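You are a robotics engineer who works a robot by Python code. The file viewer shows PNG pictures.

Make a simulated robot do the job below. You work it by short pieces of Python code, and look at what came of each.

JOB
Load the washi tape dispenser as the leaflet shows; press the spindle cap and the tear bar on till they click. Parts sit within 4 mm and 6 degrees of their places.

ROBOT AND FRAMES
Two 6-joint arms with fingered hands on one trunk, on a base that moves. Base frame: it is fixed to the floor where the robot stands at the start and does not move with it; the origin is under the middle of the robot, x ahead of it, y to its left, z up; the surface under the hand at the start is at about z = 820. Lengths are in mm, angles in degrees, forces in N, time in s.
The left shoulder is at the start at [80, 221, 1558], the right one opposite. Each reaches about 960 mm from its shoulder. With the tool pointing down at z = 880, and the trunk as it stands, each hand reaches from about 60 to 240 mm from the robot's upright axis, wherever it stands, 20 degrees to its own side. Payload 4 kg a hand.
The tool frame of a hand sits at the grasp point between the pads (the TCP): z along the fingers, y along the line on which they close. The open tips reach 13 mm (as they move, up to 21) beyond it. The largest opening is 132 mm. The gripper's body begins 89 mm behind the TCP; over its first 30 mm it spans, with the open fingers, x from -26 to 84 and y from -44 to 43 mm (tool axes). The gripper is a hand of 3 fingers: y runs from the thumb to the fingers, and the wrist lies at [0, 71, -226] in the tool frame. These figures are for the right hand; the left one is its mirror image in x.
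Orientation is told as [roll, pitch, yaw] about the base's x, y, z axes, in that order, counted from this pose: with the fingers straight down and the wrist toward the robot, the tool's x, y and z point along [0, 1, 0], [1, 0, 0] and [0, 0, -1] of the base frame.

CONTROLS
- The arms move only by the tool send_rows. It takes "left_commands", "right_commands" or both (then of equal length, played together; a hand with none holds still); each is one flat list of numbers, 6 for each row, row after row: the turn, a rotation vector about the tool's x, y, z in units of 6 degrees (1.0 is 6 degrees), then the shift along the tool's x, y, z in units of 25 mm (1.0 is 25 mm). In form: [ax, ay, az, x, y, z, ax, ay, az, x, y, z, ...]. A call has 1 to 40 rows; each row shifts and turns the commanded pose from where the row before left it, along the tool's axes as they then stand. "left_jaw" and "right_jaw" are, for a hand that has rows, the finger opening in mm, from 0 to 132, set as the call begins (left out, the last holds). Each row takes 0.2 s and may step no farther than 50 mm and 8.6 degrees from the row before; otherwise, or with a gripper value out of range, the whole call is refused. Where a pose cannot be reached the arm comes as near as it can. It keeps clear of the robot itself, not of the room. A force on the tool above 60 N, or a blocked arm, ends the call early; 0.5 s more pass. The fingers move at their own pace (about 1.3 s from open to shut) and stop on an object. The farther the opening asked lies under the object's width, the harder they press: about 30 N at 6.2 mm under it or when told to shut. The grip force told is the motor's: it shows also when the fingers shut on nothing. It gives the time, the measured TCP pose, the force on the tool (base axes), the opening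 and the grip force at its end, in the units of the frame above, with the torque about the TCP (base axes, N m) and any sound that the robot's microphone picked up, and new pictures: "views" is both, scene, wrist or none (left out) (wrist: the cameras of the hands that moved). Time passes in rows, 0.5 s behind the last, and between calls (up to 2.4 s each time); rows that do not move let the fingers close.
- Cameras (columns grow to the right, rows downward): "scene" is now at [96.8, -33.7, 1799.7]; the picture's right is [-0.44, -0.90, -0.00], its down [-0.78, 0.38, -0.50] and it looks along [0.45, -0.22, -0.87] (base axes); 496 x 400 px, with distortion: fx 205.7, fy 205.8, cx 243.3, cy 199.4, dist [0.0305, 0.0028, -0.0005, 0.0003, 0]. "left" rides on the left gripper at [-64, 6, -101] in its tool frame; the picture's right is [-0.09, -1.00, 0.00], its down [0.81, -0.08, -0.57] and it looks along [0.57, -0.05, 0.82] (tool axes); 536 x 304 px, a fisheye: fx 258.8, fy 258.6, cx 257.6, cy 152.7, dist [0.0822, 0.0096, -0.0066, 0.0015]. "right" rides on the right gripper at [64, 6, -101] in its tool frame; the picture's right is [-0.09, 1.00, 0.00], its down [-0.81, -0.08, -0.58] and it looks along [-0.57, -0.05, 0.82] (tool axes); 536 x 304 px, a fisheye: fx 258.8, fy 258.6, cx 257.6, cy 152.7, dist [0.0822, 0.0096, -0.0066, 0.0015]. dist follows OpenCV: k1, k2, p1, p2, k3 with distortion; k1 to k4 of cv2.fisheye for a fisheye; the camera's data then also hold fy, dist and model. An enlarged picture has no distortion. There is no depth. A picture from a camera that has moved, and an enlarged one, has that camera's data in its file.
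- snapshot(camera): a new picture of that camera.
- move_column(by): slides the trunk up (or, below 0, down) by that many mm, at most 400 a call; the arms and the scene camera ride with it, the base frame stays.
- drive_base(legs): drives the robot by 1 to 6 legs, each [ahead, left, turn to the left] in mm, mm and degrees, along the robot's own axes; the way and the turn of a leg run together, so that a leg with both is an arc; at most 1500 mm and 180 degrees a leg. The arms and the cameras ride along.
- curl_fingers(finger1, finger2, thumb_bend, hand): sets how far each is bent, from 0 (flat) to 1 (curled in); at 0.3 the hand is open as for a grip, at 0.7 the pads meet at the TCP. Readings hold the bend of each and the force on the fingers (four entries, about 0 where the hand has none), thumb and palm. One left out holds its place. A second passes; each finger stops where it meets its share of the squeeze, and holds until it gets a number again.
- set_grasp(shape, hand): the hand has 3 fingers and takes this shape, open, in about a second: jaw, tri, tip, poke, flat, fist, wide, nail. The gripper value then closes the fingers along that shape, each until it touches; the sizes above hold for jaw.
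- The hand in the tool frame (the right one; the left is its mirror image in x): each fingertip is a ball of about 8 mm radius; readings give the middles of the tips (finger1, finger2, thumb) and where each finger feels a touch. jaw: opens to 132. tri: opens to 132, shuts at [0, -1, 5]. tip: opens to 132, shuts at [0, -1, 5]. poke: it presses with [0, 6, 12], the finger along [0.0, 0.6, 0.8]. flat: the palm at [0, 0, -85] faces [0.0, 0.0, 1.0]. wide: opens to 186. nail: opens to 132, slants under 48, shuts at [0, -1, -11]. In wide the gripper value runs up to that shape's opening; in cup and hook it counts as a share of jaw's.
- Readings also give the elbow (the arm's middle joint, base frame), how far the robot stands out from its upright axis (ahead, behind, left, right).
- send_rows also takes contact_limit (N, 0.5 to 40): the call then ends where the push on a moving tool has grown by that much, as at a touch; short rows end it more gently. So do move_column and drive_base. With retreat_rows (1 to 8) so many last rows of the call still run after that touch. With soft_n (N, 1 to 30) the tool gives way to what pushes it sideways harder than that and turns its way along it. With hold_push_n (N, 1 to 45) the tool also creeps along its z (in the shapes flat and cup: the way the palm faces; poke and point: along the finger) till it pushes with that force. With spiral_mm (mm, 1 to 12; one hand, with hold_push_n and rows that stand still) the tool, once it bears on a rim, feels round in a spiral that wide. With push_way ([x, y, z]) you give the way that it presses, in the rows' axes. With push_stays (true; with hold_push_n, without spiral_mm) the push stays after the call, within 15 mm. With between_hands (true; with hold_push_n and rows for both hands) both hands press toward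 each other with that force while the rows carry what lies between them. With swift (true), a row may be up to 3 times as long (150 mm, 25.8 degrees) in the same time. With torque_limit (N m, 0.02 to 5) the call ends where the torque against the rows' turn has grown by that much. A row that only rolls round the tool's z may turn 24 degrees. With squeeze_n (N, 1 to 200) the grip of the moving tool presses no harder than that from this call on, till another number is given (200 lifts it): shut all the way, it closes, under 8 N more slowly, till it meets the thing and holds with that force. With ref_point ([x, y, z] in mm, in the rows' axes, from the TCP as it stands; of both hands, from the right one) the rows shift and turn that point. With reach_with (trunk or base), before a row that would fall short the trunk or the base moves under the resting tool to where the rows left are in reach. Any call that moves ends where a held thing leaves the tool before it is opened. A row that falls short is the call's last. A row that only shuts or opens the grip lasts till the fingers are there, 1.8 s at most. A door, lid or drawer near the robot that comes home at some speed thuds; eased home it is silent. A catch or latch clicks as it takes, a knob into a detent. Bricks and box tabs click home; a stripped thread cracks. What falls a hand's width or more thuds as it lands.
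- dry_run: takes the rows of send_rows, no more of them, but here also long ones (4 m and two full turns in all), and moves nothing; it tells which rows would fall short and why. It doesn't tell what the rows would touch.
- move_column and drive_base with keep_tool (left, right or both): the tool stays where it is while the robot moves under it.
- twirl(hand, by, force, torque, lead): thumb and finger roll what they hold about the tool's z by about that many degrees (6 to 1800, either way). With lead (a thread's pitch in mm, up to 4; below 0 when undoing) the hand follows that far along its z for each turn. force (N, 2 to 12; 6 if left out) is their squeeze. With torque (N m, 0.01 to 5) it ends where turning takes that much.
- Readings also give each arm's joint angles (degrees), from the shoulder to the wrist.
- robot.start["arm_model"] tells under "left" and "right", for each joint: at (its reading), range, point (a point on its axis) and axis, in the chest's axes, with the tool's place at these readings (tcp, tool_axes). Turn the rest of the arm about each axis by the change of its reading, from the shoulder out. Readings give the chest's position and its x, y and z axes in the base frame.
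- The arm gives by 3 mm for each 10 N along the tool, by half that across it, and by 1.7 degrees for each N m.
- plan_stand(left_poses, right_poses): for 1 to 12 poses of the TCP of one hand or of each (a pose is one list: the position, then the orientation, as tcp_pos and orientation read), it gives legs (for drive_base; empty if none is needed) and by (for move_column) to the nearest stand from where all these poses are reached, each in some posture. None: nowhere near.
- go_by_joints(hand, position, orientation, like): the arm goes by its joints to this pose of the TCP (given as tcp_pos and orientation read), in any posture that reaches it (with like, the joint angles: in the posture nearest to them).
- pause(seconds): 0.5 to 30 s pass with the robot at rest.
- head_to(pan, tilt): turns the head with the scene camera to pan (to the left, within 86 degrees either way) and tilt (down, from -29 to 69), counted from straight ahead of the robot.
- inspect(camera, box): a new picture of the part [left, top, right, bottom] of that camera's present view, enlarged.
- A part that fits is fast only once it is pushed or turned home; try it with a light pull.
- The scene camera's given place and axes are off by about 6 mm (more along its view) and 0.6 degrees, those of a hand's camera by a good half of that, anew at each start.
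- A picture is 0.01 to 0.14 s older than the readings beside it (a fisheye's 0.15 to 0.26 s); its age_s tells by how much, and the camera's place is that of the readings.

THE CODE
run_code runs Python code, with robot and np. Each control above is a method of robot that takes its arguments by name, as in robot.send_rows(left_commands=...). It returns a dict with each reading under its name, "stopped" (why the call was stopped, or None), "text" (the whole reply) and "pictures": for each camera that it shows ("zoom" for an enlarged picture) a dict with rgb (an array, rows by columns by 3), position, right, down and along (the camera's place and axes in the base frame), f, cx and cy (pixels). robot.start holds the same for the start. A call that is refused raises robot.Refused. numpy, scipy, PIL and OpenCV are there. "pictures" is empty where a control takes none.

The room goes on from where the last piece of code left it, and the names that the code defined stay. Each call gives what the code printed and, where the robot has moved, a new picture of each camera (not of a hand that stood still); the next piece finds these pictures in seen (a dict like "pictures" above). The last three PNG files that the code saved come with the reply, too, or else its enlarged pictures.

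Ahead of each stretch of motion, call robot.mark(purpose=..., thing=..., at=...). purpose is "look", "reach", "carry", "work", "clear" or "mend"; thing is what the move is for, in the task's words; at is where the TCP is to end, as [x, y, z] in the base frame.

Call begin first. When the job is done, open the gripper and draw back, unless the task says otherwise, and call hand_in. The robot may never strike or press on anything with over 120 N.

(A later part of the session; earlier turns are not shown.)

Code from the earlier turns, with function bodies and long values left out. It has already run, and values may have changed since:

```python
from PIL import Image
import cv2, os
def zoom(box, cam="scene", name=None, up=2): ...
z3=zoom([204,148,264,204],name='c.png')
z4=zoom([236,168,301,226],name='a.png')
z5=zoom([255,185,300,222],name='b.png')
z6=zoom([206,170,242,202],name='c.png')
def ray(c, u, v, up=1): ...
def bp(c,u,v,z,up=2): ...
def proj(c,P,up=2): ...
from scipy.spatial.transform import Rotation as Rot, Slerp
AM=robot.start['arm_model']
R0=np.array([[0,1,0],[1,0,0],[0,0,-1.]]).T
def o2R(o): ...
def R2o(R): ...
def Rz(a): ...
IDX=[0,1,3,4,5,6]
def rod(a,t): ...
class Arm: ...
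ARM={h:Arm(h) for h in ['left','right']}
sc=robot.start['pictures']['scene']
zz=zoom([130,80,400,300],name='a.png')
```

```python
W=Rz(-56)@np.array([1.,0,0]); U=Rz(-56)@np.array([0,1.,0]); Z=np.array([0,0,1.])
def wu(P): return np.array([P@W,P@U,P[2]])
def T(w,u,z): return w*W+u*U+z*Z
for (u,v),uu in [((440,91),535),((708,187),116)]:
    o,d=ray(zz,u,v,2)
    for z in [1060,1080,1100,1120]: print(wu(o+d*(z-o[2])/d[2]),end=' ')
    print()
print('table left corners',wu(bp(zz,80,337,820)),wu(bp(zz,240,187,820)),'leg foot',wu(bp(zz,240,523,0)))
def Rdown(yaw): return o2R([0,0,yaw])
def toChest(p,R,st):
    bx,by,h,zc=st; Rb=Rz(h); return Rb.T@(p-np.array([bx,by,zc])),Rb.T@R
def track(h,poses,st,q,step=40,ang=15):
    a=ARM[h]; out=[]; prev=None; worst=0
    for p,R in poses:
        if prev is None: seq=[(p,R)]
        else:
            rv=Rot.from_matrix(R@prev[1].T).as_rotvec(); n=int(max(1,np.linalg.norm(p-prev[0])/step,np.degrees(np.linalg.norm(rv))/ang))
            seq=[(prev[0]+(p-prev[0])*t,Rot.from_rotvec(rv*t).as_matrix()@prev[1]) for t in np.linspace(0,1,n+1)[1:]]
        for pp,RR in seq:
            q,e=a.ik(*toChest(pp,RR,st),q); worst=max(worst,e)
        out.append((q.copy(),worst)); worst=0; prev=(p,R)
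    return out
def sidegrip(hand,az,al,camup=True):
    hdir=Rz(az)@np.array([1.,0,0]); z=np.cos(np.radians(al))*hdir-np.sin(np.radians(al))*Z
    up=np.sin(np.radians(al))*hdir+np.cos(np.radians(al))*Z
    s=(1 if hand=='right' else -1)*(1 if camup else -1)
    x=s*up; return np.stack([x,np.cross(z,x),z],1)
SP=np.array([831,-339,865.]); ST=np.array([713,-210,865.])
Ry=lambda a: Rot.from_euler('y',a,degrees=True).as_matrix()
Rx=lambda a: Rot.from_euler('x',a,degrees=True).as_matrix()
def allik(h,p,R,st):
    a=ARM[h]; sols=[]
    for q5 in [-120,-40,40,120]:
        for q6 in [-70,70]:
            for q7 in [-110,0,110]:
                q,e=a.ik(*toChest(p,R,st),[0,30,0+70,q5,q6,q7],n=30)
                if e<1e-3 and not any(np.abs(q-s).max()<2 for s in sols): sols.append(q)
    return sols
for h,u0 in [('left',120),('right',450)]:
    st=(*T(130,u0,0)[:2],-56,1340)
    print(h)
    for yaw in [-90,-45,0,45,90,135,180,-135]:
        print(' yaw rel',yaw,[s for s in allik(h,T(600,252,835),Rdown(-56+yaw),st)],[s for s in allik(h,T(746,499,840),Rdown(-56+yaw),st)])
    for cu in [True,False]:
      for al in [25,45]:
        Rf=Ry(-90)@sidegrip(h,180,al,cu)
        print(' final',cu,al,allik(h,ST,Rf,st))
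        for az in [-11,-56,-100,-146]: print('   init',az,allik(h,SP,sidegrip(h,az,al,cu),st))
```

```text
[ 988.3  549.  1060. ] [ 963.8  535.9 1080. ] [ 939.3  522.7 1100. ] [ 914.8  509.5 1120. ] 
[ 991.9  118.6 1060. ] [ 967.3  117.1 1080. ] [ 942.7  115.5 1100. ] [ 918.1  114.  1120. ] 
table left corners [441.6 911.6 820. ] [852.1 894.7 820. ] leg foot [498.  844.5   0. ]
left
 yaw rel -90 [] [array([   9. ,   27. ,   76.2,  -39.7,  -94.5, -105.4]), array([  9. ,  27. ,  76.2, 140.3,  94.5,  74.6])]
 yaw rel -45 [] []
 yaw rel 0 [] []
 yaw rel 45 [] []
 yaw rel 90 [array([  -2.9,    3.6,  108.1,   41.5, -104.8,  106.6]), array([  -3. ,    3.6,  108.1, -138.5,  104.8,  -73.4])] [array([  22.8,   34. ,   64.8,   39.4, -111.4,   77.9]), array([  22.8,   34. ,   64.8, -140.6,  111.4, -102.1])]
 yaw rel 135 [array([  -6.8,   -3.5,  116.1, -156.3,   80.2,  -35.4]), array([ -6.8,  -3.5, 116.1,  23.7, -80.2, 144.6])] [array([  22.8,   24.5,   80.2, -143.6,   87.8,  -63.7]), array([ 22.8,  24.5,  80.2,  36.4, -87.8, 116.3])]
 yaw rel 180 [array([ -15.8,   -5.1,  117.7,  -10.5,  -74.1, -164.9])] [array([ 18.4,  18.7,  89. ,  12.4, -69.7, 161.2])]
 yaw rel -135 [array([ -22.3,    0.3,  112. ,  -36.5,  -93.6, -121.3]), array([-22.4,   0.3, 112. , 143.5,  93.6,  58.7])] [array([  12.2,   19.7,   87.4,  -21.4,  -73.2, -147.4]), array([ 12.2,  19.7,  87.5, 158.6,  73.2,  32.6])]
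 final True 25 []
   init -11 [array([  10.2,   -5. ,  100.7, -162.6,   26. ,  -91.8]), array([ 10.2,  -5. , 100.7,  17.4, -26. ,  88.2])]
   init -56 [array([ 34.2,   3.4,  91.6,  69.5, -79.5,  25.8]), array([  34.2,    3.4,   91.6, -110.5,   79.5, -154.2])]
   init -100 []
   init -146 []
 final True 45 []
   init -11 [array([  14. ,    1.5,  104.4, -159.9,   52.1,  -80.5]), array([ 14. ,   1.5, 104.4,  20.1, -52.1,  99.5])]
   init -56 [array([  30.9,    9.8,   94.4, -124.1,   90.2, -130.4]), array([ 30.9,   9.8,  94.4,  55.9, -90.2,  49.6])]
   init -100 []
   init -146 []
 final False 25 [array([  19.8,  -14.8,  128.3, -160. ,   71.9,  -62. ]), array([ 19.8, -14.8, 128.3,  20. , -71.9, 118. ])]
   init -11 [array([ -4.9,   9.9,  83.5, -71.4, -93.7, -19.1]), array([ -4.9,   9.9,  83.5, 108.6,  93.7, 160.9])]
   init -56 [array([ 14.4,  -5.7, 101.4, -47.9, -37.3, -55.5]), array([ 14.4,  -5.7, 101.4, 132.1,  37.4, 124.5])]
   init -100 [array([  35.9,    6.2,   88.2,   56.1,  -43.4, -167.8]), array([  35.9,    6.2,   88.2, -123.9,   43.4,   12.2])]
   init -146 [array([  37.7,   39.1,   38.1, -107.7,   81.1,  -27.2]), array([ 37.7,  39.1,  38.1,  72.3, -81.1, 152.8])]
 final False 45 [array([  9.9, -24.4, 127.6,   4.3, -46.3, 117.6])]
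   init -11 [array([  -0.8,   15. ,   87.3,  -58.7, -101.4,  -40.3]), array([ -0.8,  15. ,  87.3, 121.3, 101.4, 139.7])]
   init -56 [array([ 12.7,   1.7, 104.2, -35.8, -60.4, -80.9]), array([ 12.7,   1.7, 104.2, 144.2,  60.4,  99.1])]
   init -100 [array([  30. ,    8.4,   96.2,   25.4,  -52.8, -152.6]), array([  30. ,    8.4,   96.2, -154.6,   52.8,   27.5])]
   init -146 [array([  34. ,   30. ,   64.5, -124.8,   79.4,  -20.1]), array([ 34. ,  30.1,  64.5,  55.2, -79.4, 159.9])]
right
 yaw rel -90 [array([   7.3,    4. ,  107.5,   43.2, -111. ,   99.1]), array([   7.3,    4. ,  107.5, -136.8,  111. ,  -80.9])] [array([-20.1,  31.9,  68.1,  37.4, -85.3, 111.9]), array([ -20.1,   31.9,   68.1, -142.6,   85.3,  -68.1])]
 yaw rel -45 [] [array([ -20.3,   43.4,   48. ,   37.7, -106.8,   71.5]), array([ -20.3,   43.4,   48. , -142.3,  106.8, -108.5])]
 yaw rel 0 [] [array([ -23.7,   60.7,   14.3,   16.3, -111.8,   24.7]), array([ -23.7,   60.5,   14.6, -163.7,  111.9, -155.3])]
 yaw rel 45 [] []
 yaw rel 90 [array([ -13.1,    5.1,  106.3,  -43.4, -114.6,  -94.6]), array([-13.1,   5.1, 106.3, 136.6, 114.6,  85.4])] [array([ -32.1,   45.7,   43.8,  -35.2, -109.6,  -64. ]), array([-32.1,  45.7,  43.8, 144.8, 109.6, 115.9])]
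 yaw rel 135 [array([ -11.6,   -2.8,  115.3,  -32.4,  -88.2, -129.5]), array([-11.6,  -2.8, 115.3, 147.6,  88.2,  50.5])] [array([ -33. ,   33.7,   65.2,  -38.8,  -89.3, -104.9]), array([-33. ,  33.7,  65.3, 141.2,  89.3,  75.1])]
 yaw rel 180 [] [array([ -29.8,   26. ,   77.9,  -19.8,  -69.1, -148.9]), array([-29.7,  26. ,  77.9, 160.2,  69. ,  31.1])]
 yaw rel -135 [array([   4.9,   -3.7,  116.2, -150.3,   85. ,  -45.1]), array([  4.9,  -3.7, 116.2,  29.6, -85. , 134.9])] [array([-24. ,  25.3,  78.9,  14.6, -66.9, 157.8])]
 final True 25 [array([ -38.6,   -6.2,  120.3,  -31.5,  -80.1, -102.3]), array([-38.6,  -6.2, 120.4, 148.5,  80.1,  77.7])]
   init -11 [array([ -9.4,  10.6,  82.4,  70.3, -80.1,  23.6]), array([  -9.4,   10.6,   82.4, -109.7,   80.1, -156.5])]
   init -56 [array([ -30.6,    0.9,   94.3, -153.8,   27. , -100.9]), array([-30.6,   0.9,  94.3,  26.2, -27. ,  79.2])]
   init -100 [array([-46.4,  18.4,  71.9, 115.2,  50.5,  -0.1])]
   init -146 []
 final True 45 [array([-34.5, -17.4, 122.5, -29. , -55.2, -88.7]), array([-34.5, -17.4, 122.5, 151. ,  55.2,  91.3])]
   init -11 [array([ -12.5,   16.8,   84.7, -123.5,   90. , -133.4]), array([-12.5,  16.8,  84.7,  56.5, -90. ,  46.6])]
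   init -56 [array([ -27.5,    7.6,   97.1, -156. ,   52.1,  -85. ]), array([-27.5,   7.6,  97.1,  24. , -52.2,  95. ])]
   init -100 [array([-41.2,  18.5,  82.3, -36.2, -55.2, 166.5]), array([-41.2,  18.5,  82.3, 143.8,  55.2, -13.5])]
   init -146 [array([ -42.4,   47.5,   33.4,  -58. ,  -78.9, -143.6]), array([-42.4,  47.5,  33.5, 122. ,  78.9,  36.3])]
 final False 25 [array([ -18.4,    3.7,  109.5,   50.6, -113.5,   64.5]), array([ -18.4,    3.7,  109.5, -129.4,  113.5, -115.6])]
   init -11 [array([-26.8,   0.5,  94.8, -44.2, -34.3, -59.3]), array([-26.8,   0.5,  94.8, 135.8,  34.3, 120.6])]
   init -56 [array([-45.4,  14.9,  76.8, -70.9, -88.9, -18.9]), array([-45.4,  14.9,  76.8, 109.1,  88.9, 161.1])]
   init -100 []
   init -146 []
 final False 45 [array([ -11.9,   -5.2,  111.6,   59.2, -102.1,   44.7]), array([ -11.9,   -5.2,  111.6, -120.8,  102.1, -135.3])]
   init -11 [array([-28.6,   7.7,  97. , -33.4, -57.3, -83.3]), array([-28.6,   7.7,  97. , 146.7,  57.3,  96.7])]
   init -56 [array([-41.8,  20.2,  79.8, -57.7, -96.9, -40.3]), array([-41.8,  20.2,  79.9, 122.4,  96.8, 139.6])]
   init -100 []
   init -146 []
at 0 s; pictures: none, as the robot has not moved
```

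```python
def aik(h,p,R,branch=-1):
    a=ARM[h]; sg=1 if h=='left' else -1
    sh=np.array([76.2,223.4 if h=='left' else -218.3,0.])
    wr=p+R@np.array([0,71,-226.]); d=wr-sh
    az=np.arctan2(d[1],d[0]); r=np.hypot(d[0],d[1]); L=np.linalg.norm(d)
    l1=np.hypot(39,375); l2=np.hypot(37.5,342); a1=np.arctan2(39,375); a2=np.arctan2(37.5,342)
    c=(L*L-l1*l1-l2*l2)/(2*l1*l2)
    if abs(c)>1: return None
    e=np.arccos(c); q4=e+a1+a2
    th=np.arctan2(r,-d[2]); q2=th-np.arctan2(l2*np.sin(e),l1+l2*np.cos(e))-a1
    Rf=Rz(np.degrees(az))@Ry(-np.degrees(q2+q4))
    Rt0=np.array([[0,0.768,0.64],[1,0,0],[0,0.64,-0.768]])
    M=Rf.T@R@Rt0.T   # = Rz(q5) Ry(-q6) Rz(q7)
    b=np.arccos(np.clip(M[2,2],-1,1)); q5=np.arctan2(M[1,2],M[0,2]); q7=np.arctan2(M[2,1],-M[2,0]); q6=-b
    if branch>0: q6=b; q5+=np.pi; q7+=np.pi
    wrap=lambda x:(x+np.pi)%(2*np.pi)-np.pi
    return np.degrees([sg*az,q2,q4,sg*wrap(q5),q6,sg*wrap(q7)])
st=(*T(130,450,0)[:2],-56,1340)
print(aik('right',*toChest(T(746,499,840),Rdown(-56+135),st)))
def marg(h,p,R,st):
    q=aik(h,*toChest(p,R,st))
    if q is None: return -50
    m=ARM[h].margin(q); m[2]=min(m[2],q[2]-25)
    return min(m.min(),abs(q[4])-5)
PK=dict(pur=T(601,252,836),s1=T(746,329,836),pink=T(677,274,836),s2=T(746,240,836),teal=T(608,143,836),s3=T(746,152,836),yel=T(600,345,836),cap=T(684,136,836))
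BAR=T(608,198,834); BARP=np.array([713,-150,865.])
res=[]
for h in ['left','right']:
  for hd in [-26,-41,-56,-71]:
    for w0 in [100,150,200]:
      for u0 in ([0,75,150,225,300] if h=='left' else [300,375,450,525]):
        for zc in [1350,1400,1450,1500]:
            st=(*T(w0,u0,0)[:2],hd,zc)
            mA={}
            for yaw in [-135,-112,-90,90,112,135]:
                R=Rdown(-56+yaw)
                mA[yaw]=min([marg(h,p,R,st) for p in PK.values()]+[marg(h,T(746,499,z),R,st) for z in (840,950)])
            ya=max(mA,key=mA.get)
            mI=max((marg(h,SP,sidegrip(h,az,30),st),az) for az in [-26,-41,-56,-71])
            mF=min(marg(h,ST+dz*Z,Ry(-90)@sidegrip(h,180,30),st) for dz in (0,70))
            mB=max((min(marg(h,BAR,Rdown(-56+y),st),marg(h,BARP,Rdown(y),st)),y) for y in (90,-90))
            res.append((min(mA[ya],mI[0],mF,mB[0]),h,hd,w0,u0,zc,{k:round(v) for k,v in mA.items()},np.round(mI),round(mF),np.round(mB)))
for h in ['left','right']:
    for r in sorted([r for r in res if r[1]==h],key=lambda r:-r[0])[:14]: print(round(r[0]),*r[1:])
```

```text
[ -33.    33.6   65.5  -38.8  -89.4 -105. ]
20 left -71 150 0 1500 {-135: 7, -112: 28, -90: 15, 90: -50, 112: -3, 135: 17} [ 42. -26.] 21 [20. 90.]
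19 left -71 200 0 1500 {-135: 3, -112: 26, -90: 13, 90: -4, 112: 6, 135: 19} [ 40. -26.] 25 [ 19. -90.]
18 left -71 100 0 1500 {-135: 11, -112: 18, -90: 5, 90: -50, 112: -50, 135: -50} [ 34. -26.] 19 [22. 90.]
18 left -56 200 0 1500 {-135: 11, -112: 26, -90: 13, 90: -50, 112: 9, 135: 23} [ 45. -26.] 18 [22. 90.]
15 left -56 150 0 1500 {-135: 14, -112: 21, -90: 10, 90: -50, 112: -50, 135: -2} [ 37. -26.] 15 [24. 90.]
15 left -71 200 75 1500 {-135: 12, -112: 18, -90: 6, 90: -4, 112: 7, 135: 21} [ 48. -26.] 15 [19. 90.]
14 left -71 150 0 1450 {-135: 6, -112: 22, -90: 8, 90: -5, 112: 5, 135: 18} [ 46. -26.] 16 [14. 90.]
14 left -41 200 0 1500 {-135: 16, -112: 19, -90: 6, 90: -50, 112: -50, 135: -4} [ 36. -26.] 14 [26. 90.]
13 left -71 100 0 1450 {-135: 9, -112: 24, -90: 10, 90: -50, 112: -50, 135: 16} [ 47. -26.] 13 [15. 90.]
12 left -71 200 0 1450 {-135: 2, -112: 20, -90: 7, 90: -10, 112: 0, 135: 13} [ 40. -26.] 20 [ 12. -90.]
12 left -56 200 0 1450 {-135: 9, -112: 19, -90: 6, 90: -5, 112: 6, 135: 18} [ 50. -26.] 12 [16. 90.]
12 left -71 150 75 1500 {-135: 15, -112: 21, -90: 9, 90: 1, 112: 12, 135: 25} [ 45. -41.] 12 [24. 90.]
10 left -56 150 0 1450 {-135: 12, -112: 22, -90: 9, 90: -50, 112: 5, 135: 22} [ 45. -26.] 10 [18. 90.]
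10 left -71 100 75 1500 {-135: 19, -112: 24, -90: 12, 90: -50, 112: 1, 135: 19} [ 38. -26.] 10 [28. 90.]
26 right -41 100 525 1500 {-135: 26, -112: 14, -90: -50, 90: 3, 112: 18, 135: 21} [ 43. -41.] 30 [33. 90.]
25 right -41 100 450 1500 {-135: 18, -112: 25, -90: 13, 90: -50, 112: -50, 135: 15} [ 38. -26.] 34 [28. 90.]
24 right -71 200 525 1450 {-135: 19, -112: 17, -90: 5, 90: 2, 112: 13, 135: 25} [ 50. -26.] 25 [24. 90.]
24 right -26 100 450 1500 {-135: 19, -112: 20, -90: 8, 90: 2, 112: 13, 135: 24} [ 48. -26.] 27 [27. 90.]
24 right -26 100 525 1500 {-135: 28, -112: 16, -90: 6, 90: 4, 112: 16, 135: 9} [ 49. -41.] 24 [34. 90.]
24 right -56 150 525 1500 {-135: 23, -112: 18, -90: 1, 90: -50, 112: 11, 135: 24} [ 39. -41.] 31 [31. 90.]
24 right -41 200 300 1500 {-135: -6, -112: 23, -90: 24, 90: -50, 112: -50, 135: -3} [ 27. -26.] 33 [ 25. -90.]
23 right -41 150 450 1500 {-135: 14, -112: 22, -90: 10, 90: 1, 112: 12, 135: 25} [ 47. -26.] 29 [23. 90.]
23 right -41 150 525 1500 {-135: 23, -112: 17, -90: 6, 90: 2, 112: 14, 135: 16} [ 47. -26.] 25 [29. 90.]
23 right -56 100 525 1450 {-135: 23, -112: 13, -90: -50, 90: -50, 112: 4, 135: 21} [ 43. -41.] 29 [26. 90.]
23 right -56 150 525 1450 {-135: 20, -112: 16, -90: 4, 90: 1, 112: 12, 135: 23} [ 48. -26.] 23 [25. 90.]
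23 right -56 200 525 1500 {-135: 20, -112: 19, -90: 7, 90: 2, 112: 13, 135: 23} [ 48. -26.] 27 [27. 90.]
23 right -56 150 450 1500 {-135: 15, -112: 23, -90: 11, 90: -50, 112: -50, 135: 3} [ 36. -26.] 36 [25. 90.]
22 right -71 150 525 1450 {-135: 22, -112: 10, -90: -50, 90: -50, 112: -50, 135: 14} [ 41. -41.] 31 [26. 90.]
at 0 s; pictures: none, as the robot has not moved
```

```python
rc=robot.snapshot(camera='right')['pictures']['right']
def show(c,name,up=2):
    im=Image.fromarray(c['rgb'].astype(np.uint8)); im.resize((im.width*up,im.height*up),Image.LANCZOS).save(name)
show(rc,'a.png')
lc=robot.snapshot(camera='left')['pictures']['left']; show(lc,'b.png')
zr=zoom([280,120,440,290],name='c.png')
```

```text
at 0 s; pictures: a.png, b.png, c.png
```

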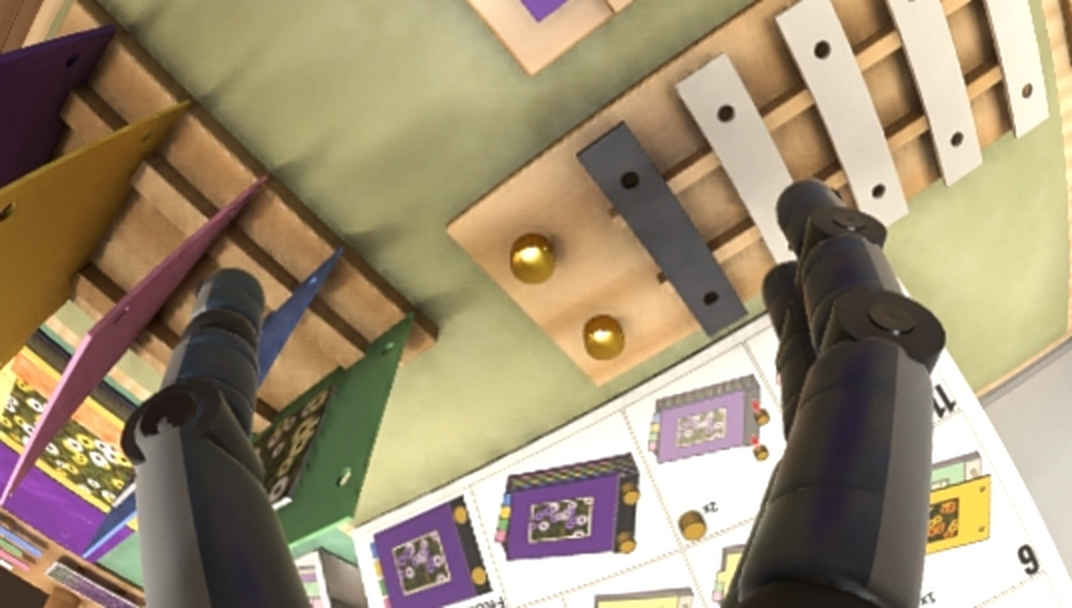

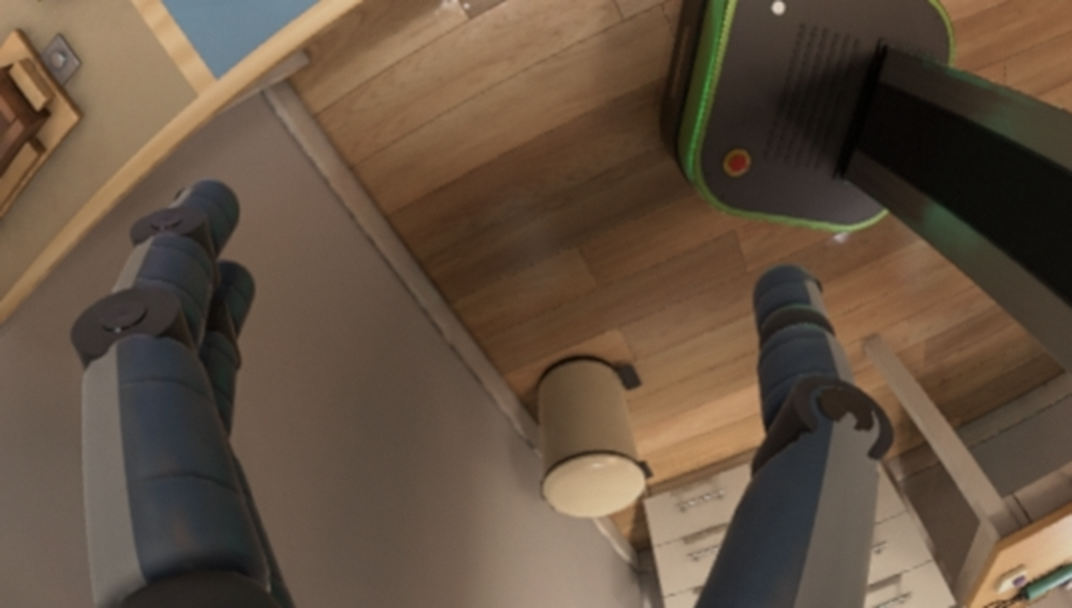

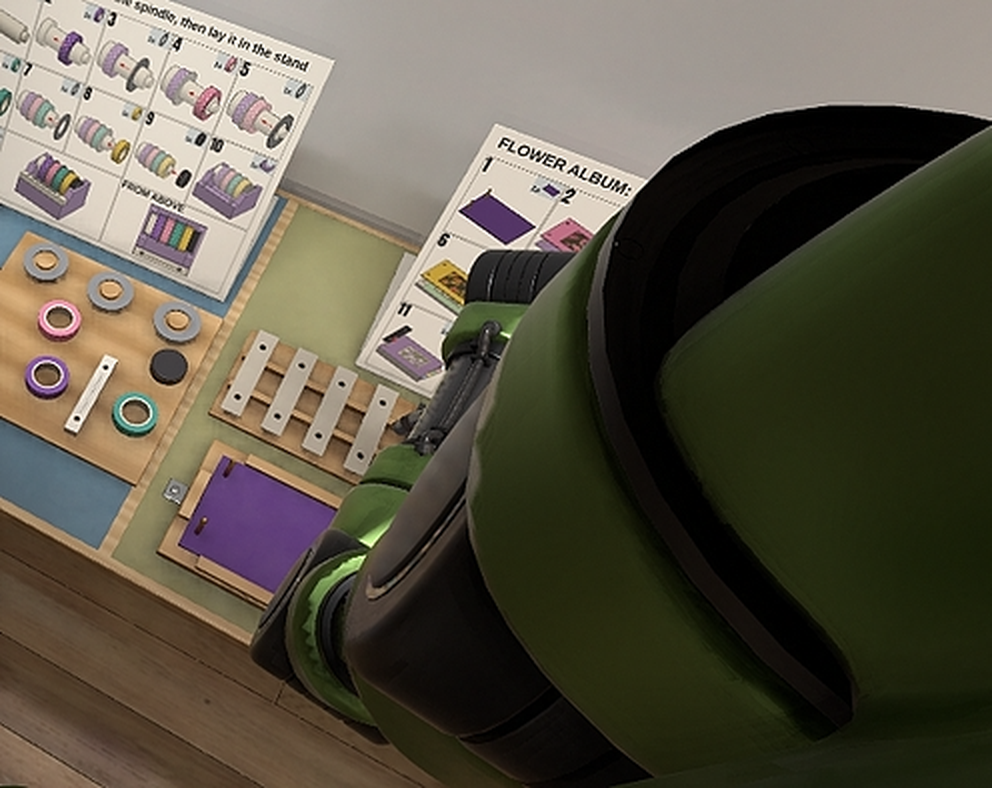

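```python
for n,uv in dict(bb1=(290,100),bb2=(400,250),bb3=(530,420),bin=(590,385),leg=(300,62),leg2=(872,342)).items(): print(n,wu(bp(lc,*uv,0)))
for n,uv in dict(a=(690,170),b=(720,205),c=(830,228),d=(730,20),e=(885,212)).items(): print('base',n,bp(lc,*uv,200))
print('card',wu(bp(zz,236,212,820)),wu(bp(zz,355,263,820)))
print('tray',wu(bp(zz,338,283,826)),wu(bp(zz,298,338,826)))
res=[]
for hd in [-21,-26,-31,-36,-41]:
    for w0 in [75,100,125,150,175]:
      for u0 in [450,490,525,560]:
        for zc in [1480,1520,1558]:
            st=(*T(w0,u0,0)[:2],hd,zc); h='right'
            Y=dict(pur=-150,s1=-135,pink=-130,s2=-125,teal=-130,s3=-105,yel=-125,cap=-125)
            mA=min([marg(h,p,Rdown(-56+Y[k]),st) for k,p in PK.items()]+[marg(h,T(746,499,z),Rdown(-56-125),st) for z in (840,950)])
            mI=max((marg(h,SP,sidegrip(h,az,30),st),az) for az in [-26,-41,-56,-71])
            mF=min(marg(h,ST+dz*Z,Ry(-90)@sidegrip(h,180,30),st) for dz in (0,70))
            mB=max((min(marg(h,BAR,Rdown(-56+y),st),marg(h,BARP,Rdown(y),st)),y) for y in (90,-90))
            lh=wu(Rz(hd)@np.array([567,-42,0])+T(w0,u0,0)); rh=wu(Rz(hd)@np.array([220,-620,0])+T(w0,u0,0))
            res.append((min(mA,mI[0],mF,mB[0]),hd,w0,u0,zc,round(mA),np.round(mI),round(mF),np.round(mB),lh[:2],rh[:2]))
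for zc in [1480,1520,1558]:
    for r in sorted([r for r in res if r[4]==zc],key=lambda r:-r[0])[:8]: print(round(r[0]),*r[1:])
```

```text
bb1 [447.4 944.5   0. ]
bb2 [ 17.9 945.6   0. ]
bb3 [-663.   948.6    0. ]
bin [-615.2  725.6    0. ]
leg [499.5 874.4   0. ]
leg2 [-915.4 -123.5    0. ]
base a [221.9 178.3 200. ]
base b [143.1 239.7 200. ]
base c [-120.7  255.1  200. ]
base d [214.1 -95.7 200. ]
base e [-243.5  198.8  200. ]
card [796.3 862.  820. ] [800.5 607.8 820. ]
tray [743.7 605.3 826. ] [614.1 598.2 826. ]
26 -31 75 450 1480 28 [ 46. -26.] 28 [26. 90.] [606.6 651.6] [536.4 -18.9]
26 -26 75 450 1480 27 [ 49. -26.] 26 [26. 90.] [587.  697.1] [575.5  23.1]
26 -36 100 490 1480 27 [ 48. -26.] 26 [27. 90.] [647.2 644.5] [518.8 -17.4]
26 -41 125 490 1480 26 [ 50. -26.] 26 [26. 90.] [683.6 596.2] [498.  -51.9]
25 -41 100 450 1480 28 [ 44. -26.] 31 [25. 90.] [658.6 556.2] [473.  -91.9]
25 -36 75 450 1480 25 [ 42. -26.] 31 [26. 90.] [622.2 604.5] [493.8 -57.4]
24 -36 100 450 1480 28 [ 47. -26.] 28 [24. 90.] [647.2 604.5] [518.8 -57.4]
24 -31 100 450 1480 26 [ 50. -26.] 26 [24. 90.] [631.6 651.6] [561.4 -18.9]
28 -41 150 490 1520 28 [ 43. -26.] 30 [29. 90.] [708.6 596.2] [523.  -51.9]
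28 -21 100 450 1520 28 [ 45. -26.] 29 [29. 90.] [588.5 740.8] [635.8  68.3]
28 -36 150 490 1520 28 [ 46. -26.] 28 [28. 90.] [697.2 644.5] [568.8 -17.4]
27 -36 125 450 1520 29 [ 41. -26.] 33 [27. 90.] [672.2 604.5] [543.8 -57.4]
27 -31 125 450 1520 30 [ 44. -26.] 31 [27. 90.] [656.6 651.6] [586.4 -18.9]
27 -26 125 450 1520 28 [ 47. -26.] 29 [27. 90.] [637.  697.1] [625.5  23.1]
27 -26 125 490 1520 27 [ 47. -26.] 27 [31. 90.] [637.  737.1] [625.5  63.1]
27 -26 100 450 1520 27 [ 42. -26.] 31 [29. 90.] [612.  697.1] [600.5  23.1]
29 -26 150 450 1558 29 [ 39. -26.] 34 [29. 90.] [662.  697.1] [650.5  23.1]
28 -41 175 450 1558 28 [ 34. -26.] 38 [29. 90.] [733.6 556.2] [548.  -91.9]
28 -31 175 490 1558 28 [ 41. -26.] 31 [30. 90.] [706.6 691.6] [636.4  21.1]
28 -36 175 450 1558 28 [ 38. -26.] 36 [28. 90.] [722.2 604.5] [593.8 -57.4]
27 -26 175 490 1558 27 [ 43. -26.] 28 [30. 90.] [687.  737.1] [675.5  63.1]
27 -31 150 450 1558 27 [ 36. -26.] 36 [30. 90.] [681.6 651.6] [611.4 -18.9]
27 -31 175 450 1558 29 [ 41. -26.] 34 [27. 90.] [706.6 651.6] [636.4 -18.9]
27 -21 150 450 1558 27 [ 41. -26.] 32 [29. 90.] [638.5 740.8] [685.8  68.3]
at 0 s; pictures: none, as the robot has not moved
```

```python
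V0=dict(z3=z3,z4=z4,z5=z5,z6=z6)
tgt=T(150,450,0)
rh=Rz(-26)@np.array([220,-620,941])+tgt
robot.mark(purpose="reach",thing="purple washi roll",at=[float(x) for x in rh])
r=robot.drive_base(legs=[[420,233,-25.7]])
print(r['text']); print(tgt)
```

```text
time: 3.2
left_tcp_pos: [947.6, -144.8, 985.3]
left_orientation: [0.2, 0.0, -24.9]
left_force: [0.5, -0.4, -0.5]
left_torque: [0.01, -0.02, 0.0]
left_width: 131.9
left_gripper_force: 0.1
left_shape: jaw
left_bend: [0.3, 0.3, 0.3]
left_finger forces: [0.0, 0.0, 0.1, 0.0, 0.1, 0.0]
left_fingertips: [[-11.5, 73.7, 4.9], [12.7, 74.1, 5.4], [0.1, -75.0, 3.5]]
left_joint angles: [-25.6, 43.3, 0.0, 36.4, 17.9, -115.7, 28.1]
left_elbow: [802.3, 83.8, 1310.9]
right_tcp_pos: [388.1, -522.1, 940.9]
right_orientation: [0.2, 0.1, -24.9]
right_force: [-0.2, 0.0, 0.7]
right_torque: [-0.03, -0.01, 0.0]
right_width: 132.0
right_gripper_force: 0.0
right_shape: jaw
right_bend: [0.3, 0.3, 0.3]
right_finger forces: [0.0, 0.1, 0.0, 0.0, 0.1, 0.0]
right_fingertips: [[12.2, 74.3, 4.7], [-12.6, 74.2, 4.8], [0.1, -75.1, 4.1]]
right_joint angles: [62.7, 10.9, 0.0, 80.5, -36.9, -108.4, -69.3]
right_elbow: [438.6, -207.0, 1197.8]
trunk travel left (down, up): [-811.0, 29.0]
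robot x, y, heading: [453.6, 134.3, -24.9]
stands out: [700.0, 290.0, 313.0, 675.0]
chest position: [454.8, 131.0, 1558.1]
chest axes: [[0.9068, -0.4216, -0.0007], [0.4216, 0.9068, 0.0024], [-0.0004, -0.0025, 1.0]]
head pan, tilt: [-26.1, 59.9]
[456.9 127.3   0. ]
at 3 s; pictures: scene, right, left
```

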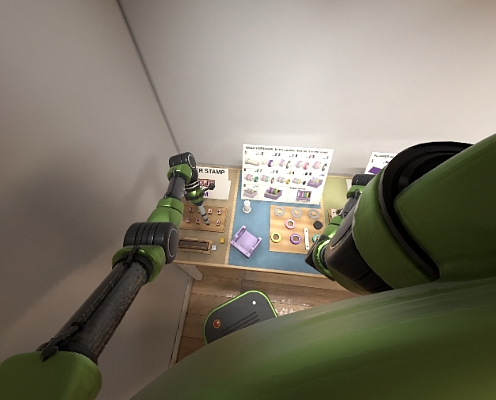

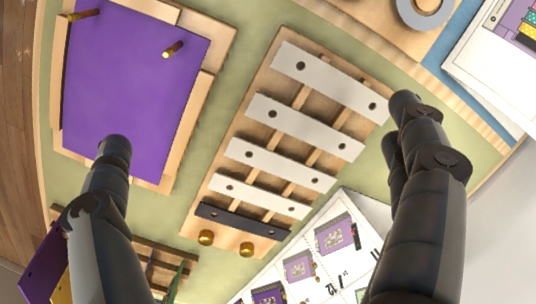

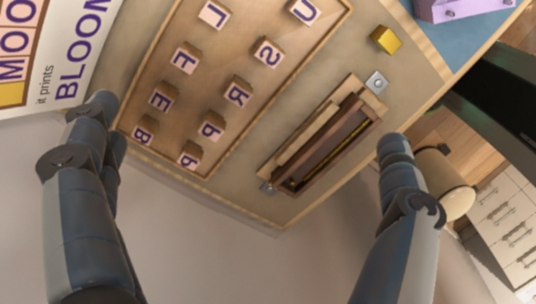

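```python
last=r
V1={}
V1['sp']=zoom([226,190,268,224],name='a.png')
V1['st']=zoom([224,222,270,262],name='b.png')
V1['bd']=zoom([266,198,330,256],name='c.png')
```

```text
at 3 s; pictures: a.png, b.png, c.png
```

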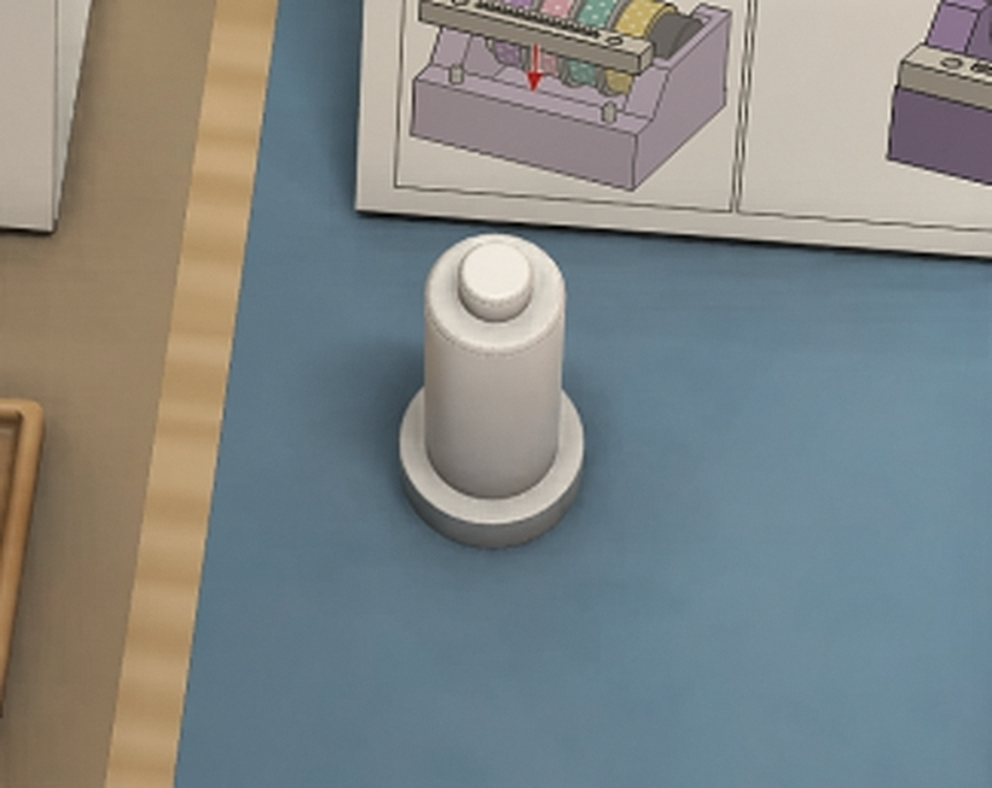

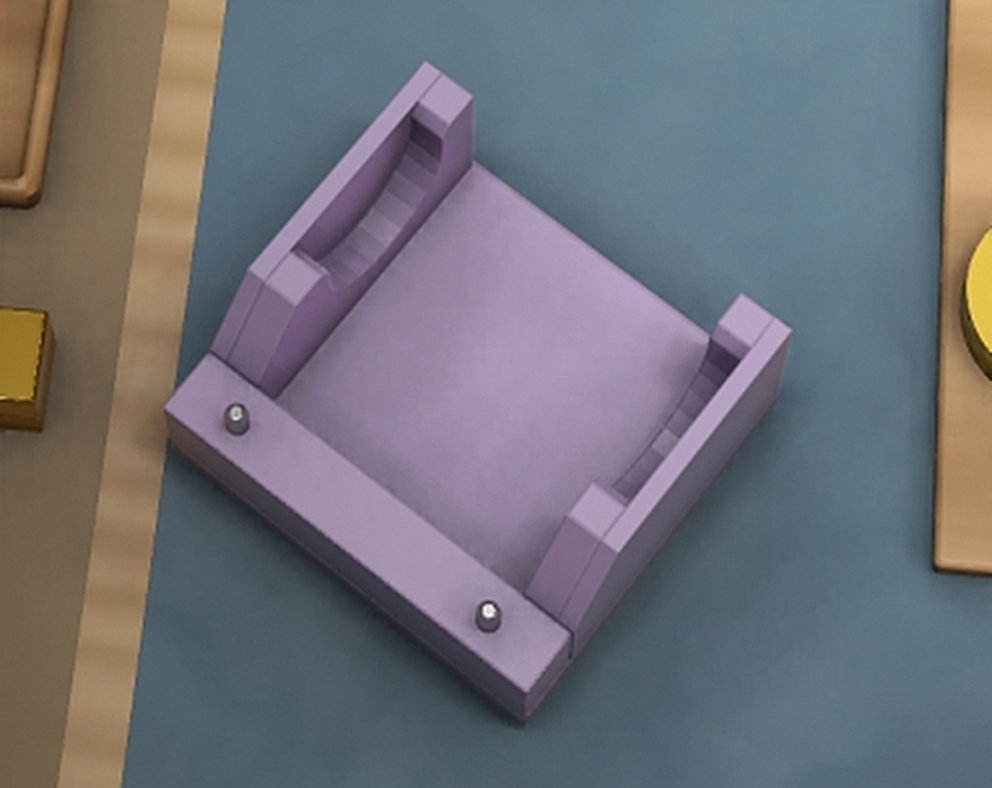

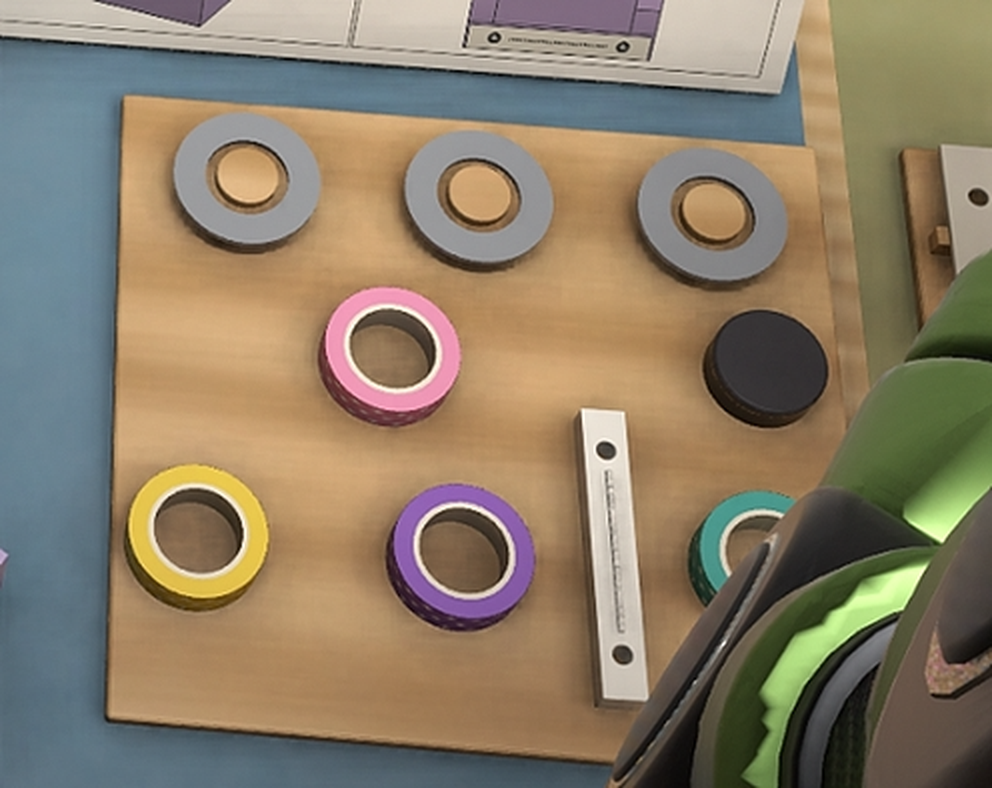

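```python
def tri(obs):
    A=np.zeros((3,3)); b=np.zeros(3); rs=[]
    for c,u,v,*up in obs:
        o,d=ray(c,u,v,up[0] if up else 2); M=np.eye(3)-np.outer(d,d); A+=M; b+=M@o; rs.append((o,M))
    P=np.linalg.solve(A,b); return P,max(np.linalg.norm(M@(P-o)) for o,M in rs)
bd=V1['bd']; s1=V1['st']; sp1=V1['sp']
F=dict(yel=[(z4,186,346),(bd,198,531)],pink=[(z4,430,281),(bd,392,349)],pur=[(z4,394,446),(bd,463,551)],
 s1=[(z4,390,116),(bd,247,178)],s2=[(z4,579,201),(bd,479,196)],s3=[(z4,774,291),(bd,713,215)],cap=[(z4,749,415),(bd,768,360)],
 h1=[(z4,565,424),(bd,605,450)],h2=[(z4,481,574),(bd,623,655)],b1=[(z4,337,29),(bd,124,96)],b4=[(z4,42,457),(bd,107,716)],b2=[(z4,908,284),(bd,815,149)],
 leaf=[(z4,908,233),(bd,781,94)],
 sptop=[(z3,507,119),(sp1,496,272)],
 pinA=[(z6,267,586),(s1,489,610)],pinB=[(z6,134,328),(s1,236,413)],
 wB_back=[(z6,485,85),(s1,427,62)],wB_front=[(z6,209,194),(s1,248,270)],wA_back=[(z6,691,447),(s1,792,331)],wA_front=[(z6,403,566),(s1,615,551)],
 wB_in=[(z6,513,131),(s1,473,97)],wA_in=[(z6,663,399),(s1,742,294)],frontA=[(z6,271,681),(s1,528,692)],frontB=[(z6,84,312),(s1,164,407)],footA=[(z6,290,757),(s1,524,724)],floorB=[(z6,526,247),(s1,472,168)])
TP={}
for k,o in F.items():
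    P,e=tri(o); TP[k]=P; print(k,P,round(e,1),wu(P))
print('shaft d',np.linalg.norm(bp(sp1,425,298,900)-bp(sp1,566,298,900)),'peg',np.linalg.norm(bp(sp1,459,282,908)-bp(sp1,534,282,908)),'flange',np.linalg.norm(bp(sp1,400,443,832)-bp(sp1,584,443,832)))
print('hole',np.linalg.norm(bp(bd,155,531,840)-bp(bd,243,531,840)),'OD',np.linalg.norm(bp(bd,127,531,840)-bp(bd,269,531,840)))
```

```text
yel [ 619.7 -302.3  843.9] 1.2 [597.2 344.7 843.9]
pink [ 603.8 -405.2  844. ] 1.1 [673.5 274.  844. ]
pur [ 542.3 -355.   844.4] 1.2 [597.6 251.1 844.4]
s1 [ 685.3 -431.4  841.5] 0.9 [740.8 326.9 841.5]
s2 [ 612.2 -480.4  842. ] 1.1 [740.6 238.9 842. ]
s3 [ 538.9 -528.9  842.5] 1.0 [739.8 151.  842.5]
cap [ 493.7 -488.6  842.9] 0.8 [681.2 136.1 842.9]
h1 [ 522.5 -421.2  841.8] 1.3 [641.4 197.7 841.8]
h2 [ 478.9 -358.5  842.6] 1.2 [565.  196.6 842.6]
b1 [ 746.  -439.1  826.3] 1.1 [781.2 372.9 826.3]
b4 [ 607.7 -232.5  827.2] 1.1 [532.6 373.8 827.2]
b2 [ 522.4 -585.4  832.1] 1.1 [777.4 105.7 832.1]
leaf [ 544.5 -600.7  829.6] 1.3 [802.5 115.5 829.6]
sptop [ 826.9 -336.5  914. ] 1.3 [741.4 497.4 914. ]
pinA [ 678.6 -147.7  865.3] 1.2 [501.9 480.  865.3]
pinB [ 754.3 -146.7  865.2] 1.1 [543.4 543.3 865.2]
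wB_back [ 771.9 -240.5  878.6] 1.3 [631.  505.4 878.6]
wB_front [ 771.9 -173.   877.5] 1.6 [575.  543.2 877.5]
wA_back [ 661.9 -241.3  879.5] 1.5 [570.2 413.8 879.5]
wA_front [ 662.6 -173.9  877.8] 1.4 [514.7 452.  877.8]
wB_in [ 757.7 -240.9  877.8] 1.6 [623.4 493.4 877.8]
wA_in [ 676.6 -241.4  878.4] 1.4 [578.5 426.  878.4]
frontA [ 661.1 -140.4  856.9] 1.2 [486.1 469.6 856.9]
frontB [ 771.5 -139.5  853.7] 1.1 [547.1 561.6 853.7]
footA [ 662.1 -141.1  822. ] 1.0 [487.2 470.  822. ]
floorB [ 756.8 -240.   834.6] 1.6 [622.2 493.2 834.6]
shaft d 30.401503963373685 peg 16.058051764594875 flange 41.94154816546199
hole 31.464711481136522 OD 50.77267079415883
at 3 s; pictures: none, as the robot has not moved
```

```python
def cur(r=None):
    r=r or last; return np.array(r['right_tcp_pos'],float),o2R(r['right_orientation'])
def Ryaw(rel): return Rdown(-56+rel)
def rows_from(seq,p0,R0_):
    out=[]; p,R=p0,R0_
    for pn,Rn in seq:
        out+=list(np.degrees(Rot.from_matrix(R.T@Rn).as_rotvec())/6)+list(R.T@(pn-p)/25); p,R=pn,Rn
    return [float(x) for x in out]
def timed(fn,vmax=40,amax=7.5,nmin=3,ramp=3):
    # fn(s)->(p,R), s in 0..1 ; returns eased samples
    S=np.linspace(0,1,401); Q=[fn(s) for s in S]
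    c=[0]
    for a,b in zip(Q[:-1],Q[1:]):
        c.append(c[-1]+max(np.linalg.norm(b[0]-a[0])/vmax,np.degrees(np.linalg.norm(Rot.from_matrix(a[1].T@b[1]).as_rotvec()))/amax,1e-9))
    c=np.array(c); L=c[-1]
    n=nmin
    while True:
        v=np.array([min(1,(i+1)/ramp,(n-i)/ramp) for i in range(n)])
        if v.sum()>=L: break
        n+=1
    cs=np.cumsum(v)/v.sum()*L
    return [fn(float(np.interp(x,c,S))) for x in cs]
def bez(P,s):
    P=[np.array(p,float) for p in P]
    while len(P)>1: P=[a+(b-a)*s for a,b in zip(P[:-1],P[1:])]
    return P[0]
def poly(P,rad=30):
    # polyline with rounded corners -> function of s
    P=[np.array(p,float) for p in P]; pts=[P[0]]
    for a,b,c in zip(P[:-2],P[1:-1],P[2:]):
        r1=min(rad,np.linalg.norm(b-a)*0.5); r2=min(rad,np.linalg.norm(c-b)*0.5)
        s0=b+(a-b)/np.linalg.norm(a-b)*r1; s1_=b+(c-b)/np.linalg.norm(c-b)*r2
        pts+=[bez([s0,b,s1_],t) for t in np.linspace(0,1,12)]
    pts.append(P[-1]); pts=np.array(pts); d=np.r_[0,np.cumsum(np.linalg.norm(np.diff(pts,axis=0),axis=1)+1e-9)]
    return lambda s: np.array([np.interp(s*d[-1],d,pts[:,i]) for i in range(3)])
def slerp(Ra,Rb,t): return Rot.from_rotvec(Rot.from_matrix(Rb@Ra.T).as_rotvec()*t).as_matrix()@Ra
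def chest(r=None):
    r=r or last; return np.array(r['chest position'],float),np.array(r['chest axes'],float).T
def joints(seq,r=None):
    r=r or last; c,Rc=chest(r); q=np.array(r['right_joint angles'])[IDX]; out=[]
    for p,R in seq:
        q,e=ARM['right'].ik(Rc.T@(p-c),Rc.T@R,q,lim=False); out.append(np.r_[q,e*200])
    return np.array(out)
print(joints([cur()]), last['right_joint angles'], last['chest axes'])
```

```text
[[  62.6   11.4   79.6  -37.  -108.2  -69.2    0. ]] [62.7, 10.9, 0.0, 80.5, -36.9, -108.4, -69.3] [[0.9068, -0.4216, -0.0007], [0.4216, 0.9068, 0.0024], [-0.0004, -0.0025, 1.0]]
at 3 s; pictures: none, as the robot has not moved
```

```python
p0,Rc0=cur()
PUR=np.array([543,-356,835.])
hov=np.array([PUR[0],PUR[1],905.])
y0=last['right_orientation'][2]; y1=-56-148
def mk(tilt):
    path=poly([p0,(p0+hov)/2+[0,0,25],hov],80)
    def fn(s):
        R=Rdown(y0+(y1-y0)*s); k=np.sin(np.pi*min(1,s/0.8))**2*tilt
        return path(s),Rot.from_rotvec(-np.radians(k)*(Rz(-80)@np.array([0,1.,0]))).as_matrix()@R
    return fn
for t in (0,15):
    seq=timed(mk(t),amax=8.3); J=joints(seq); print(t,len(seq),J.min(0),J.max(0))
print(J)
seq=timed(mk(0),amax=8.3)
print(robot.dry_run(right_commands=rows_from(seq,p0,Rc0))['text'])
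seq=timed(mk(15),amax=8.3)
print(robot.dry_run(right_commands=rows_from(seq,p0,Rc0))['text'])
```

```text
0 24 [  53.8  -22.    79.7  -36.3 -132.7  -66.7    0. ] [ 64.6  11.5 107.3  39.9 -64.4 115.6   0. ]
15 25 [  53.8  -22.    79.8  -36.3 -122.6  -66.7    0. ] [ 65.7  11.3 107.3  39.9 -64.4 115.6   0. ]
[[  62.5   11.3   79.8  -36.3 -109.7  -66.7    0. ]
 [  62.3   11.2   80.2  -34.6 -112.7  -61.8    0. ]
 [  62.3   10.4   81.5  -31.3 -116.4  -54.1    0. ]
 [  62.4    9.    83.6  -27.2 -119.2  -46.     0. ]
 [  62.6    7.3   86.3  -22.4 -121.1  -37.6    0. ]
 [  63.     5.3   89.1  -17.2 -122.2  -29.1    0. ]
 [  63.4    3.3   92.   -11.6 -122.6  -20.4    0. ]
 [  63.9    1.2   94.5   -5.8 -122.4  -11.8    0. ]
 [  64.4   -0.6   96.6    0.1 -121.8   -3.2    0. ]
 [  64.9   -2.2   98.2    5.9 -121.1    5.4    0. ]
 [  65.3   -3.4   99.2   11.6 -120.3   14.     0. ]
 [  65.5   -4.3   99.7   16.9 -119.4   22.7    0. ]
 [  65.7   -4.9   99.8   21.8 -118.4   31.4    0. ]
 [  65.6   -5.3   99.6   26.2 -117.    40.1    0. ]
 [  65.5   -5.8   99.4   30.1 -115.1   48.7    0. ]
 [  65.2   -6.4   99.4   33.4 -112.5   57.     0. ]
 [  64.7   -7.3   99.6   36.  -109.1   65.     0. ]
 [  64.2   -8.6  100.2   37.9 -104.8   72.5    0. ]
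 [  63.4  -10.5  101.3   39.1  -99.5   79.5    0. ]
 [  62.4  -12.9  102.7   39.8  -93.2   86.     0. ]
 [  61.   -15.3  104.2   39.9  -86.4   92.5    0. ]
 [  59.2  -17.7  105.4   39.3  -79.3   99.4    0. ]
 [  56.8  -19.9  106.5   37.9  -71.9  106.9    0. ]
 [  54.8  -21.3  107.1   36.4  -66.9  112.5    0. ]
 [  53.8  -22.   107.3   35.5  -64.4  115.6    0. ]]
right hand would fall short: row 3, 4, 5, 6, 7, 8, 9, 10, 11, 12, 13, 14, 15, 16, 17, 18, 19, 20, 21, 22 (row 3: joint 5 at its end (1 is at the shoulder); short by 6.0 mm and 4.0 degrees; another posture of the arm reaches the last pose; with reach_with the robot looks for a place from which the rows are in reach)
right fingertips at the last pose, as now bent (base frame): [[473.0, -336.0, 900.0], [483.0, -314.0, 900.0], [614.0, -386.0, 902.0]]
right hand would fall short: row 3, 4, 5, 6, 7, 8, 9, 10, 11, 12, 13, 14, 15, 16, 17, 18, 19, 20, 21, 22, 23 (row 3: joint 5 at its end (1 is at the shoulder); short by 4.0 mm and 3.0 degrees; another posture of the arm reaches the last pose; with reach_with the robot looks for a place from which the rows are in reach)
right fingertips at the last pose, as now bent (base frame): [[473.0, -337.0, 901.0], [483.0, -315.0, 901.0], [614.0, -386.0, 902.0]]
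at 3 s; pictures: scene
```

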